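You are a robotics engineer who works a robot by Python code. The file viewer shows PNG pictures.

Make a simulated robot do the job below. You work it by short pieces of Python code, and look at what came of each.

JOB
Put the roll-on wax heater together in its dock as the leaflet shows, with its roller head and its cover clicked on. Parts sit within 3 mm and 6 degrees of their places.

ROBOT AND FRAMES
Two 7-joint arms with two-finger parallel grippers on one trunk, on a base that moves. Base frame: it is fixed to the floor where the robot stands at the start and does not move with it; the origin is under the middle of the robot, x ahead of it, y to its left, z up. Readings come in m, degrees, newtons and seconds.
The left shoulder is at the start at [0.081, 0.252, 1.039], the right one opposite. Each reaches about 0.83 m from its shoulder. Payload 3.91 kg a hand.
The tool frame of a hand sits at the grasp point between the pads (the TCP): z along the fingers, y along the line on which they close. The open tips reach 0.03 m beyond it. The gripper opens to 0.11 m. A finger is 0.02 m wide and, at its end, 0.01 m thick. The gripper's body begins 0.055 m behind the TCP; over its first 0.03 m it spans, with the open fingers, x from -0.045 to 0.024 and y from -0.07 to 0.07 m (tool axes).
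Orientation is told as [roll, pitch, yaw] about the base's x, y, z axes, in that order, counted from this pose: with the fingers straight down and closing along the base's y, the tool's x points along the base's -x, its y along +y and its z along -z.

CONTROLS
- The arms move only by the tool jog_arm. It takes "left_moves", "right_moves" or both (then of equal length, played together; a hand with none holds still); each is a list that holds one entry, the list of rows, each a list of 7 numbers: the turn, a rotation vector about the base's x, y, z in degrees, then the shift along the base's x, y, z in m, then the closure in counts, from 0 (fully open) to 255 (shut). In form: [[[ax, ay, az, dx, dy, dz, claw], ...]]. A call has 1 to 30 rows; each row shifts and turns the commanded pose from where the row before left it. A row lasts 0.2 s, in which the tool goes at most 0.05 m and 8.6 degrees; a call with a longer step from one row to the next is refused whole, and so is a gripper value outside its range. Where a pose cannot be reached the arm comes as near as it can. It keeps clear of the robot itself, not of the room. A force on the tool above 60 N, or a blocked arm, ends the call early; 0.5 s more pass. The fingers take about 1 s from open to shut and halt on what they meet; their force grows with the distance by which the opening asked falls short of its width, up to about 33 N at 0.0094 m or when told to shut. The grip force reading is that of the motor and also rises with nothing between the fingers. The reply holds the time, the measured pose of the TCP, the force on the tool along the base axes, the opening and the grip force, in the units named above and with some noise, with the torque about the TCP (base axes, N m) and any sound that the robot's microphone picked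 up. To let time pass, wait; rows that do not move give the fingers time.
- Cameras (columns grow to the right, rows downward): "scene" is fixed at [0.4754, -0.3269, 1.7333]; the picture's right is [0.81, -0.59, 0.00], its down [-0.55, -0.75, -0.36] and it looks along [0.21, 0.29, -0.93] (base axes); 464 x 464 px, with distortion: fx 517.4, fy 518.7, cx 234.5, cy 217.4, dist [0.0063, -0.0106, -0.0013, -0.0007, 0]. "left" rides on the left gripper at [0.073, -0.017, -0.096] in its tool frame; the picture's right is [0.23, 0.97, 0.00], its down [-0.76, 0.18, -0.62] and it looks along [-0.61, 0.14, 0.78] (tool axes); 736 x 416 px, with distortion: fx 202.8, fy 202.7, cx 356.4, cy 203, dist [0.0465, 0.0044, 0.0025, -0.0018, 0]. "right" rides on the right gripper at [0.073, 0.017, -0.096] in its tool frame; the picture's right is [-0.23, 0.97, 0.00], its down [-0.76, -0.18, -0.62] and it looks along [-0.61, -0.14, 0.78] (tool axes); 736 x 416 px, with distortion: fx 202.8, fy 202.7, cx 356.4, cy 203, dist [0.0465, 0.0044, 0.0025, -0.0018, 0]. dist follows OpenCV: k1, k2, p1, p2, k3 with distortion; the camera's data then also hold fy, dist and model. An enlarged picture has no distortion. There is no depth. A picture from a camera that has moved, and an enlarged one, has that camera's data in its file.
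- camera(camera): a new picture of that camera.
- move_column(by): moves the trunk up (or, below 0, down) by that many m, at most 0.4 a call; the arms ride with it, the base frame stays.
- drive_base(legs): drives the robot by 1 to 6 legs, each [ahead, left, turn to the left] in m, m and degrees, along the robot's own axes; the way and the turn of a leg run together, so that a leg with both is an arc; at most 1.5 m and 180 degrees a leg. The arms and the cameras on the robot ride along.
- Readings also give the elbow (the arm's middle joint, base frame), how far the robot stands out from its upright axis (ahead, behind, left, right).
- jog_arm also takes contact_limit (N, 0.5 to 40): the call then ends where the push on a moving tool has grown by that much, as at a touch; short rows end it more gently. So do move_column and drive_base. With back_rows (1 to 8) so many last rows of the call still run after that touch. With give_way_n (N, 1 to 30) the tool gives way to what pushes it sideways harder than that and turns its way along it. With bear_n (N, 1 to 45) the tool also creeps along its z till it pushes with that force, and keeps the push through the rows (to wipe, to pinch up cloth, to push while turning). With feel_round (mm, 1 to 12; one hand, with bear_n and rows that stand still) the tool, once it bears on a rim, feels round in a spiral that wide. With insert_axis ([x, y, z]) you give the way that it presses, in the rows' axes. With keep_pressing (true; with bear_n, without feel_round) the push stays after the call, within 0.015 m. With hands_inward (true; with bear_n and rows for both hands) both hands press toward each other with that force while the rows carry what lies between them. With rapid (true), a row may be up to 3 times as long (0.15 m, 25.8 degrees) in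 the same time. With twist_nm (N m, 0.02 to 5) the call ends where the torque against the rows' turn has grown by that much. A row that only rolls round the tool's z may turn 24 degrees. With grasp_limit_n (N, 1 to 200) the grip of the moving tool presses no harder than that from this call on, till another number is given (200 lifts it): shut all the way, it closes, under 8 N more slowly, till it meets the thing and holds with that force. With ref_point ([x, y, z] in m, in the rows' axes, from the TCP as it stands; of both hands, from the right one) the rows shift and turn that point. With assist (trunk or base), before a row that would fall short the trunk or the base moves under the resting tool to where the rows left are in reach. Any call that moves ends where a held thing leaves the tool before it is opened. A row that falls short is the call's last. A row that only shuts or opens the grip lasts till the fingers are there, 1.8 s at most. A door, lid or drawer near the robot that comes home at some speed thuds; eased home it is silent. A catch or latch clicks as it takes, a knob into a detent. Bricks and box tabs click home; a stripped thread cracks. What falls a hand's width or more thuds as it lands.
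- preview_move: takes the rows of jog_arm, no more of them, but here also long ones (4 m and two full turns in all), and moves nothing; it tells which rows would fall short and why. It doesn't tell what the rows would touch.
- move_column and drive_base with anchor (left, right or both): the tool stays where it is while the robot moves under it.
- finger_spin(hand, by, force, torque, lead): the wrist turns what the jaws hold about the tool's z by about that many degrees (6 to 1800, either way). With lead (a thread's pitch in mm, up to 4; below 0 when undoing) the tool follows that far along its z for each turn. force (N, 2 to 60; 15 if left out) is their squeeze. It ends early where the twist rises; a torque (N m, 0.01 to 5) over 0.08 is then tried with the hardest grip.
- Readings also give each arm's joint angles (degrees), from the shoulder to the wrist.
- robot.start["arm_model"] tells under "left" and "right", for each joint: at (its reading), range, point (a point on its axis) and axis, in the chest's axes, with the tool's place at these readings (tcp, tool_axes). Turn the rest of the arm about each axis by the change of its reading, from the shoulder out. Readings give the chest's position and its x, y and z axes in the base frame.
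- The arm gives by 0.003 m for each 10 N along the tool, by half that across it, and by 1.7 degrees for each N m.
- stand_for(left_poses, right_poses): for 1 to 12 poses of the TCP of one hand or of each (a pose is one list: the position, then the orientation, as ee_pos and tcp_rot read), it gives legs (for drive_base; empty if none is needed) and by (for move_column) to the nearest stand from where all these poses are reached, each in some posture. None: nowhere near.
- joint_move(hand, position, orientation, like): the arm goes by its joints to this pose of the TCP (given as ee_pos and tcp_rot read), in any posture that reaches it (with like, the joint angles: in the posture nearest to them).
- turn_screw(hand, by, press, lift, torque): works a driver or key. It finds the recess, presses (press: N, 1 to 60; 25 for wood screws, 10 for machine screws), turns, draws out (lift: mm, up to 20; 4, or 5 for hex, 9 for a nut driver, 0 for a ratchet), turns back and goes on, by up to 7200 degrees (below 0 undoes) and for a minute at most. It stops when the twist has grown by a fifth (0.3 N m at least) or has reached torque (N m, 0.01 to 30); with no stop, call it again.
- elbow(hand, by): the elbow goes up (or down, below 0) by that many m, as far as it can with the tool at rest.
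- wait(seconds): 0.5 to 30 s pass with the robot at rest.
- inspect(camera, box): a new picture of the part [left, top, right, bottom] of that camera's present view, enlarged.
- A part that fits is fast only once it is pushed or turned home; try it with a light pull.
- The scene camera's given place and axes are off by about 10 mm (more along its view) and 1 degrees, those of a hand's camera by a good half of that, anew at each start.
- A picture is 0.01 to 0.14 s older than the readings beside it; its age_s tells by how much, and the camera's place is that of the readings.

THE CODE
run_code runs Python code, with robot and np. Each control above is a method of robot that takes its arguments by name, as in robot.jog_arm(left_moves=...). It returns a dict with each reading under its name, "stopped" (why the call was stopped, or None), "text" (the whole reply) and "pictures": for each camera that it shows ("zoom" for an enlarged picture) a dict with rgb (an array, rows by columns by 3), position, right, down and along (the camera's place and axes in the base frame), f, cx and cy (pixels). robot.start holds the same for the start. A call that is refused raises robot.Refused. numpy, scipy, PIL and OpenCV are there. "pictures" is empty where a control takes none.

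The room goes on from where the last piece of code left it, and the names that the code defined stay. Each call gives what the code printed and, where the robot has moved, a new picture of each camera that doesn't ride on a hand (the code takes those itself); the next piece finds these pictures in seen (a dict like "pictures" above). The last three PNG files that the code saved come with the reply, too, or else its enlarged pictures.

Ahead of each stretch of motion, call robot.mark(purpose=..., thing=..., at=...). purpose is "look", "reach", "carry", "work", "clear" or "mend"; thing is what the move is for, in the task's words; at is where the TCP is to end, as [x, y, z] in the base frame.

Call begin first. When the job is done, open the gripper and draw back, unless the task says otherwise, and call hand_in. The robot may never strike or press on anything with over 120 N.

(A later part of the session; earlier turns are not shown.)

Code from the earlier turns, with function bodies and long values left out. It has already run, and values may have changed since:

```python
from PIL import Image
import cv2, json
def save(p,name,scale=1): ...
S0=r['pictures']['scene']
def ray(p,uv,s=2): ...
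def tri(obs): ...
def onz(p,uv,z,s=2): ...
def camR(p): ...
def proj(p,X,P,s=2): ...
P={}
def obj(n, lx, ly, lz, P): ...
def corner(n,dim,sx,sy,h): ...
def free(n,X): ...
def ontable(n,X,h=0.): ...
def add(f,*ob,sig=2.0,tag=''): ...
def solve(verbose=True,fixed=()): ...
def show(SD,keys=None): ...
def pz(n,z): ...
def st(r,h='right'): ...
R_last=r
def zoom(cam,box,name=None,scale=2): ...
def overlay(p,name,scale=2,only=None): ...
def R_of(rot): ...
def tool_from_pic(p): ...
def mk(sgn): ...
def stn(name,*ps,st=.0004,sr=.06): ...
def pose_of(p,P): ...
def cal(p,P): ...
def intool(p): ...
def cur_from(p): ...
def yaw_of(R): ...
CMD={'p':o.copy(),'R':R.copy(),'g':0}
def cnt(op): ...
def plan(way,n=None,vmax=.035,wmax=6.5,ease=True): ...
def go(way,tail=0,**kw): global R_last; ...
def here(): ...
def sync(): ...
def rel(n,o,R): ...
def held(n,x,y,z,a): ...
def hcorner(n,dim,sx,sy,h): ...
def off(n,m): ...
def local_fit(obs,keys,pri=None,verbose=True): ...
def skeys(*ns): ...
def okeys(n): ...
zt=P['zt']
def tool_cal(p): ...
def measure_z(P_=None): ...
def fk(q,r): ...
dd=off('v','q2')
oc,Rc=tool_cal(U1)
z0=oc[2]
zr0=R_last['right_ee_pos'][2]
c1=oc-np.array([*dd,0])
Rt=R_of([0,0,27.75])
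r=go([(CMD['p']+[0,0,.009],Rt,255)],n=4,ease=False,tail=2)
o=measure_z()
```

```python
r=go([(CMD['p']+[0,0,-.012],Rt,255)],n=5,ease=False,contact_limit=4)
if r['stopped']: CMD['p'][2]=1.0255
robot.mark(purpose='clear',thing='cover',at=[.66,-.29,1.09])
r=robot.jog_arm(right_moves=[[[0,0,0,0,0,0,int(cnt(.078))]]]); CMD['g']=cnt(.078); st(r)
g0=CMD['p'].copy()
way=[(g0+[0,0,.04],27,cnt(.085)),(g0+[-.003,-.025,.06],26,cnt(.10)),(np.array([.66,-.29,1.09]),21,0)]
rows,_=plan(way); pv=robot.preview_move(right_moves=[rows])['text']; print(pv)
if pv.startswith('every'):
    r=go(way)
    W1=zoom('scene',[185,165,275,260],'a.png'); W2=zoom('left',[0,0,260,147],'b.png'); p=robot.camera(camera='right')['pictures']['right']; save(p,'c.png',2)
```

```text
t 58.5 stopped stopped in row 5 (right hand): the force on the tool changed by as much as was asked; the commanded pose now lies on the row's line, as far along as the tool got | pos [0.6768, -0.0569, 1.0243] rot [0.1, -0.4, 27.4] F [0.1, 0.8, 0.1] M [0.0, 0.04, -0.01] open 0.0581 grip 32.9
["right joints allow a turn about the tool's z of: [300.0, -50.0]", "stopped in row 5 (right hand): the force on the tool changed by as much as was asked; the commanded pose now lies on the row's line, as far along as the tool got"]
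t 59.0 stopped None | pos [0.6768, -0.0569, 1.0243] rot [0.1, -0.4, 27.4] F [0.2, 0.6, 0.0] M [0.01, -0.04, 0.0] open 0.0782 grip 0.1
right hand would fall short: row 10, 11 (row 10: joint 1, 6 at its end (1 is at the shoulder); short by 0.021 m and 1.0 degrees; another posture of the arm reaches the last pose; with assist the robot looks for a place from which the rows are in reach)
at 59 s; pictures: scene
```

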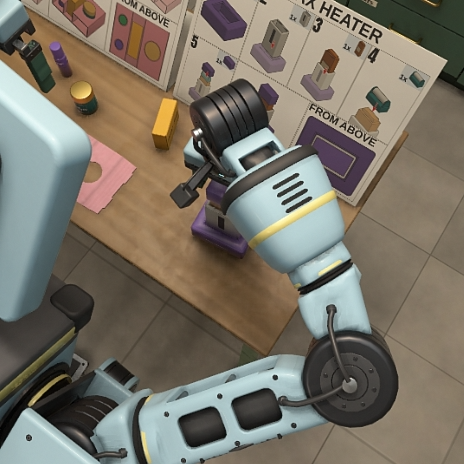

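```python
for end in ([.70,-.24,1.06],[.72,-.22,1.06],[.70,-.22,1.05]):
    way=[(g0+[0,0,.04],27,cnt(.085)),(g0+[.003,-.03,.055],26,cnt(.10)),(np.array(end),21,0)]
    rows,_=plan(way); pv=robot.preview_move(right_moves=[rows])['text']; print(end,pv)
    if pv.startswith('every'): break
if pv.startswith('every'):
    robot.mark(purpose='clear',thing='cover',at=end)
    r=go(way)
    W1=zoom('scene',[185,165,275,260],'a.png'); W2=zoom('left',[0,0,260,147],'b.png'); p=robot.camera(camera='right')['pictures']['right']; save(p,'c.png',2)
```

```text
[0.7, -0.24, 1.06] every row is in reach
t 61.3 stopped None | pos [0.6976, -0.241, 1.0576] rot [0.3, -0.4, 20.7] F [1.0, -0.5, 0.3] M [-0.02, 0.0, 0.01] open 0.1086 grip 0.1
["right joints allow a turn about the tool's z of: [310.0, -30.0]"]
at 61 s; pictures: scene, a.png, b.png, c.png
```

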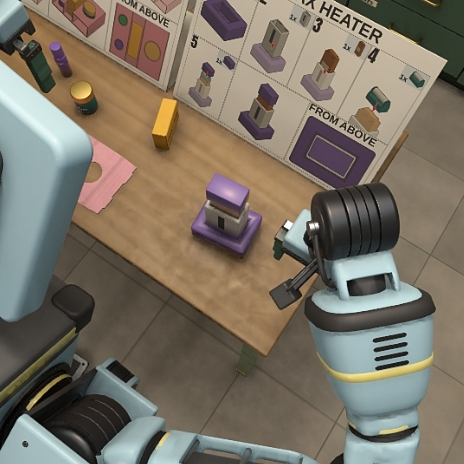

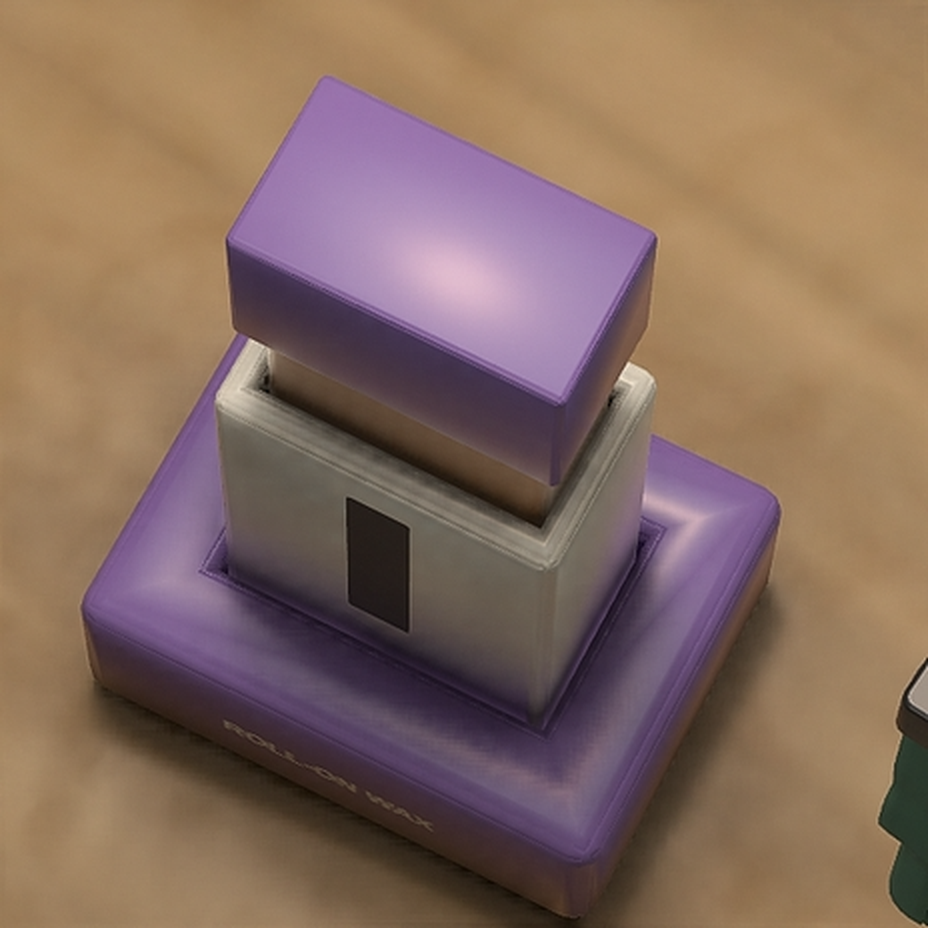

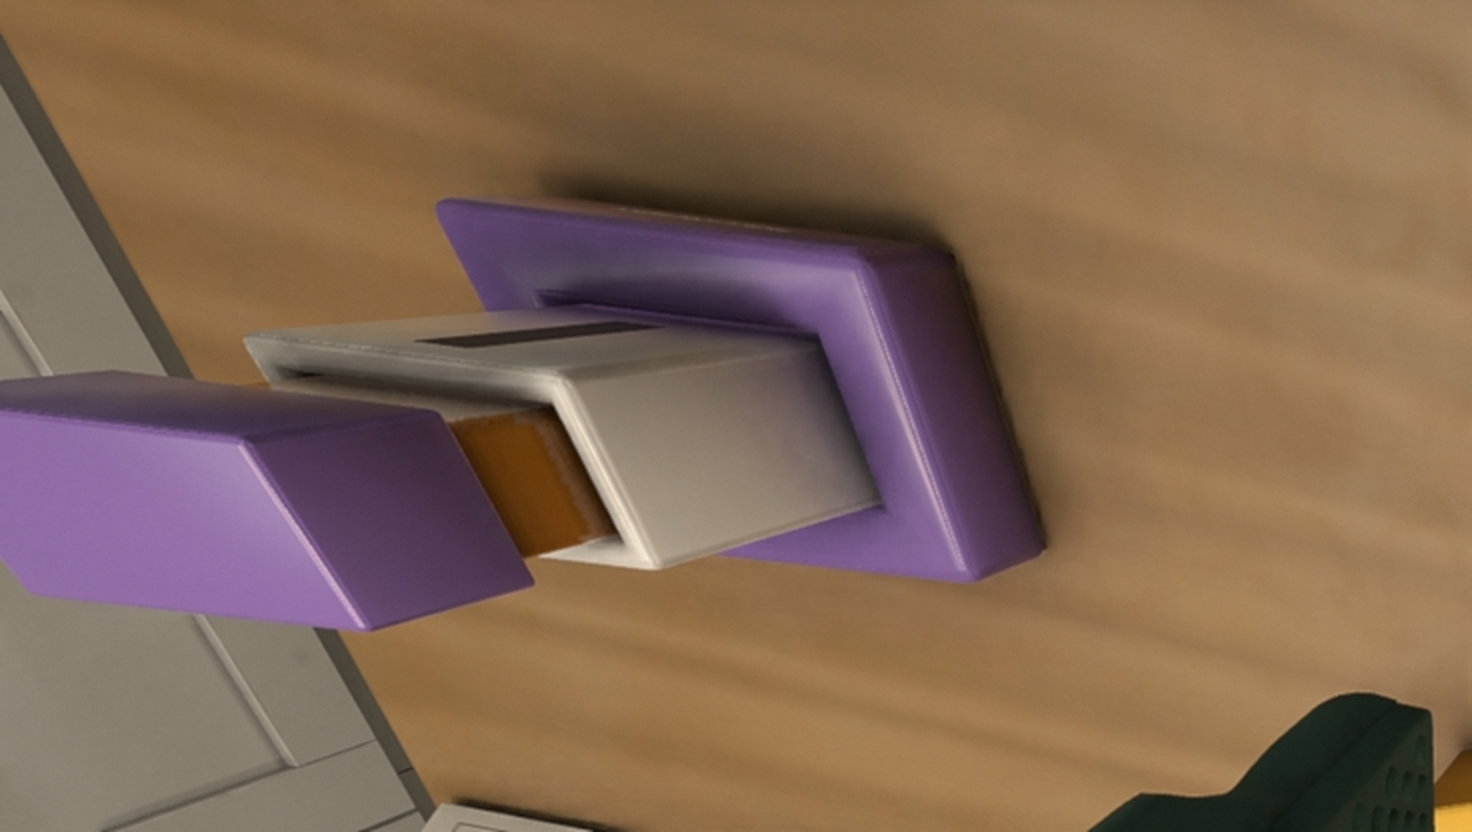

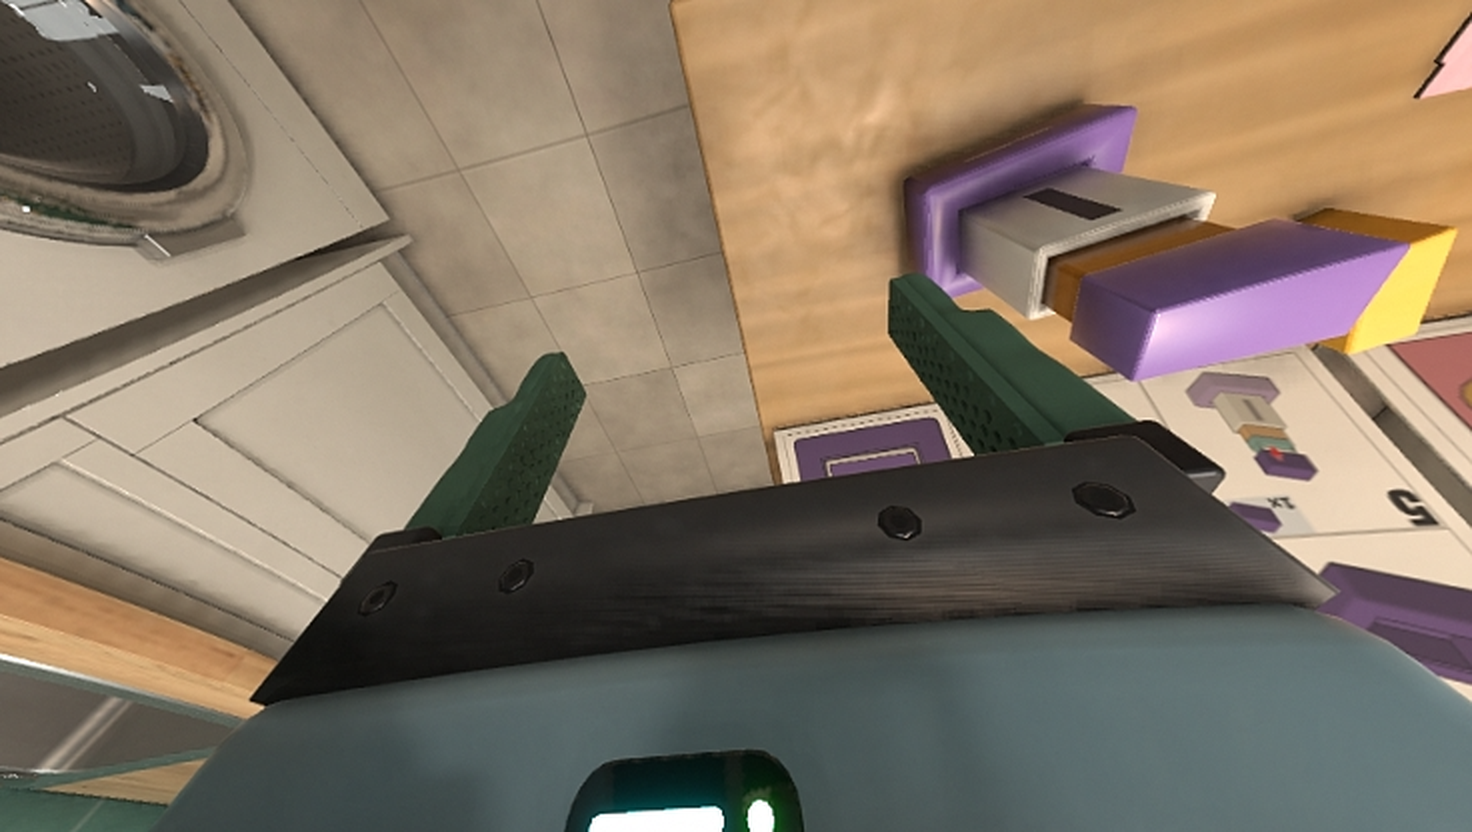

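```python
stn('l15',W2,st=.001,sr=.1); held('hf',.6788,-.0555,.0136,np.radians(27.5)); held('vf',.6788,-.0555,.137,np.radians(27.5))
ob=[(W1,uv,hcorner('vf','cv',sx,sy,h),2) for sx,sy,h,uv in ((-1,1,'cov_h',(225,237)),(1,1,'cov_h',(326,73)),(1,-1,'cov_h',(659,235)),(-1,-1,'cov_h',(561,405)),(-1,1,0,(232,330)),(-1,-1,0,(555,488)))]
ob+=[(W1,uv,hcorner('hf','win',-1,sy,h),1.2) for sy,h,uv in ((1,'win_0',(349,604)),(-1,'win_0',(409,633)),(1,'win_1',(346,497)),(-1,'win_1',(409,526)))]
ob+=[(W2,uv,hcorner('hf','ho',sx,sy,'heat_h'),3) for sx,sy,uv in ((-1,1,(560,374)),(1,1,(656,573)),(-1,-1,(239,337)))]
ob+=[(W2,uv,hcorner('vf','cv',sx,sy,h),3) for sx,sy,h,uv in ((-1,1,'cov_h',(243,441)),(1,1,'cov_h',(369,633)),(-1,1,0,(438,411)),(1,1,0,(538,585)))]
ob+=[(W2,(533,291),corner('dock','dki',-1,-1,'dock_h'),3),(W2,(885,509),corner('dock','dki',1,1,'dock_h'),3)]
local_fit(ob,okeys('hf')+okeys('vf')+skeys('l15')); off('hf','dock'); off('vf','dock')
print('dock corner residuals',proj(W1,corner('dock','dki',-1,1,'dock_h')(P),P)-(199,571),proj(W1,corner('dock','dki',-1,-1,'dock_h')(P),P)-(548,736))
LZ=zoom('scene',[225,72,302,149]); LZc=cal(LZ,P)
S2=cal(dict(S0,cam='scene'),P); a=onz(S2,(347,192),zt); b=onz(S2,(712,412),zt); t=(a-b)/np.linalg.norm(a-b); n=np.array([t[1],-t[0],0]); upv=n*np.sin(np.radians(30))+np.array([0,0,np.cos(np.radians(30))])
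s=7000; W,Hh=800,1000; uu,vv=np.meshgrid(np.arange(W),np.arange(Hh)); X=a+(-t)*(0.105+uu[...,None]/s)+upv*(0.150-vv[...,None]/s)
m=proj(LZ,X.reshape(-1,3),P,1).astype(np.float32).reshape(Hh,W,2)
Image.fromarray(cv2.remap(LZ['rgb'],m[...,0],m[...,1],cv2.INTER_CUBIC)).save('a.png')
```

```text
res [ 0.4  0.6 -0.4  0.4 -0.6  0.4  0.5 -0.3  0.  -1.3 -0.  -0.   0.4 -0.1 -0.5 -0.1  0.4 -0.8 -0.1  0.5 -0.3 -0.1  0.9 -1.1 -0.1 -0.5  0.3  0.2  0.4
 -0.4 -0.2  0.4 -1.  -0.2 -1.   0.1  1.   2.7]
hf_x 679.0±0.3; hf_y -55.4±0.4; hf_z 13.5±0.6; hf_a 27.76°±0.51; hf_tx 0.4±3.7; hf_ty 1.1±3.5; vf_x 679.5±0.2; vf_y -55.5±0.3; vf_z 137.9±0.5; vf_a 27.24°±0.27; vf_tx 3.8±5.7; vf_ty -0.1±5.8; l15_st0 -0.1±0.8; l15_st1 0.1±0.6; l15_st2 -0.3±0.8
hf rel dock depth,left mm [0.3607 0.1352] yaw 0.10688682001844035
vf rel dock depth,left mm [ 0.7335 -0.2305] yaw -0.42125233143833657
dock corner residuals [[ 3.226  -2.9441]] [[-1.2251  3.3083]]
at 61 s; pictures: a.png
```

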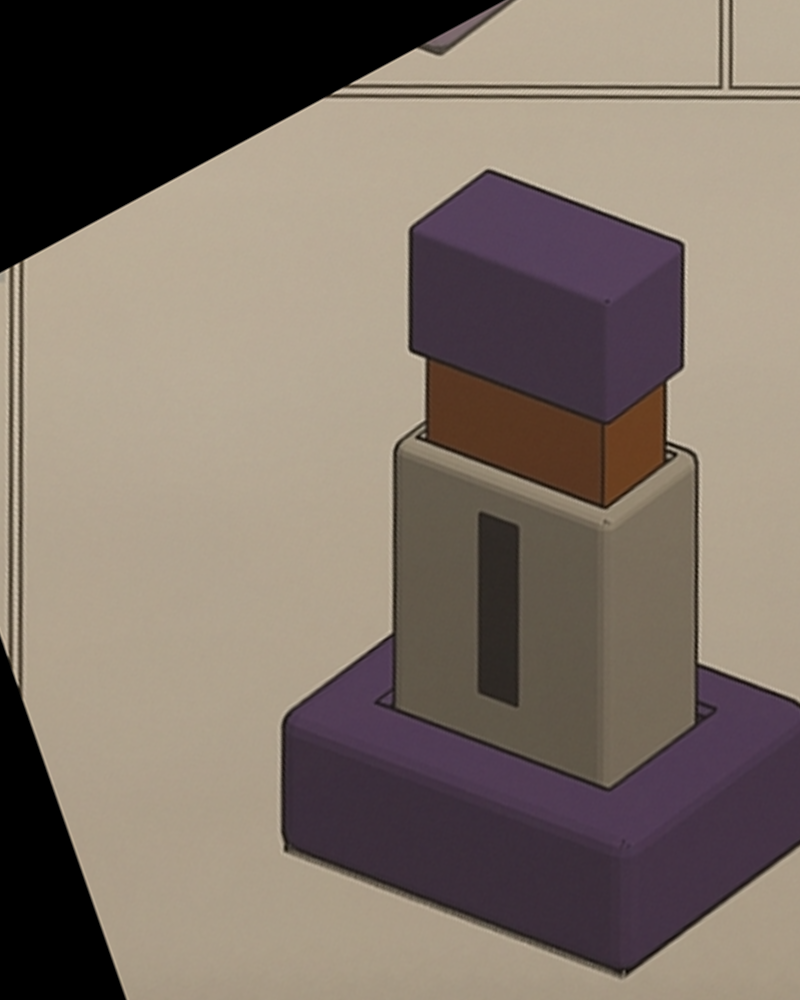

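Request:
hand_in()

```text
Handed in.
```

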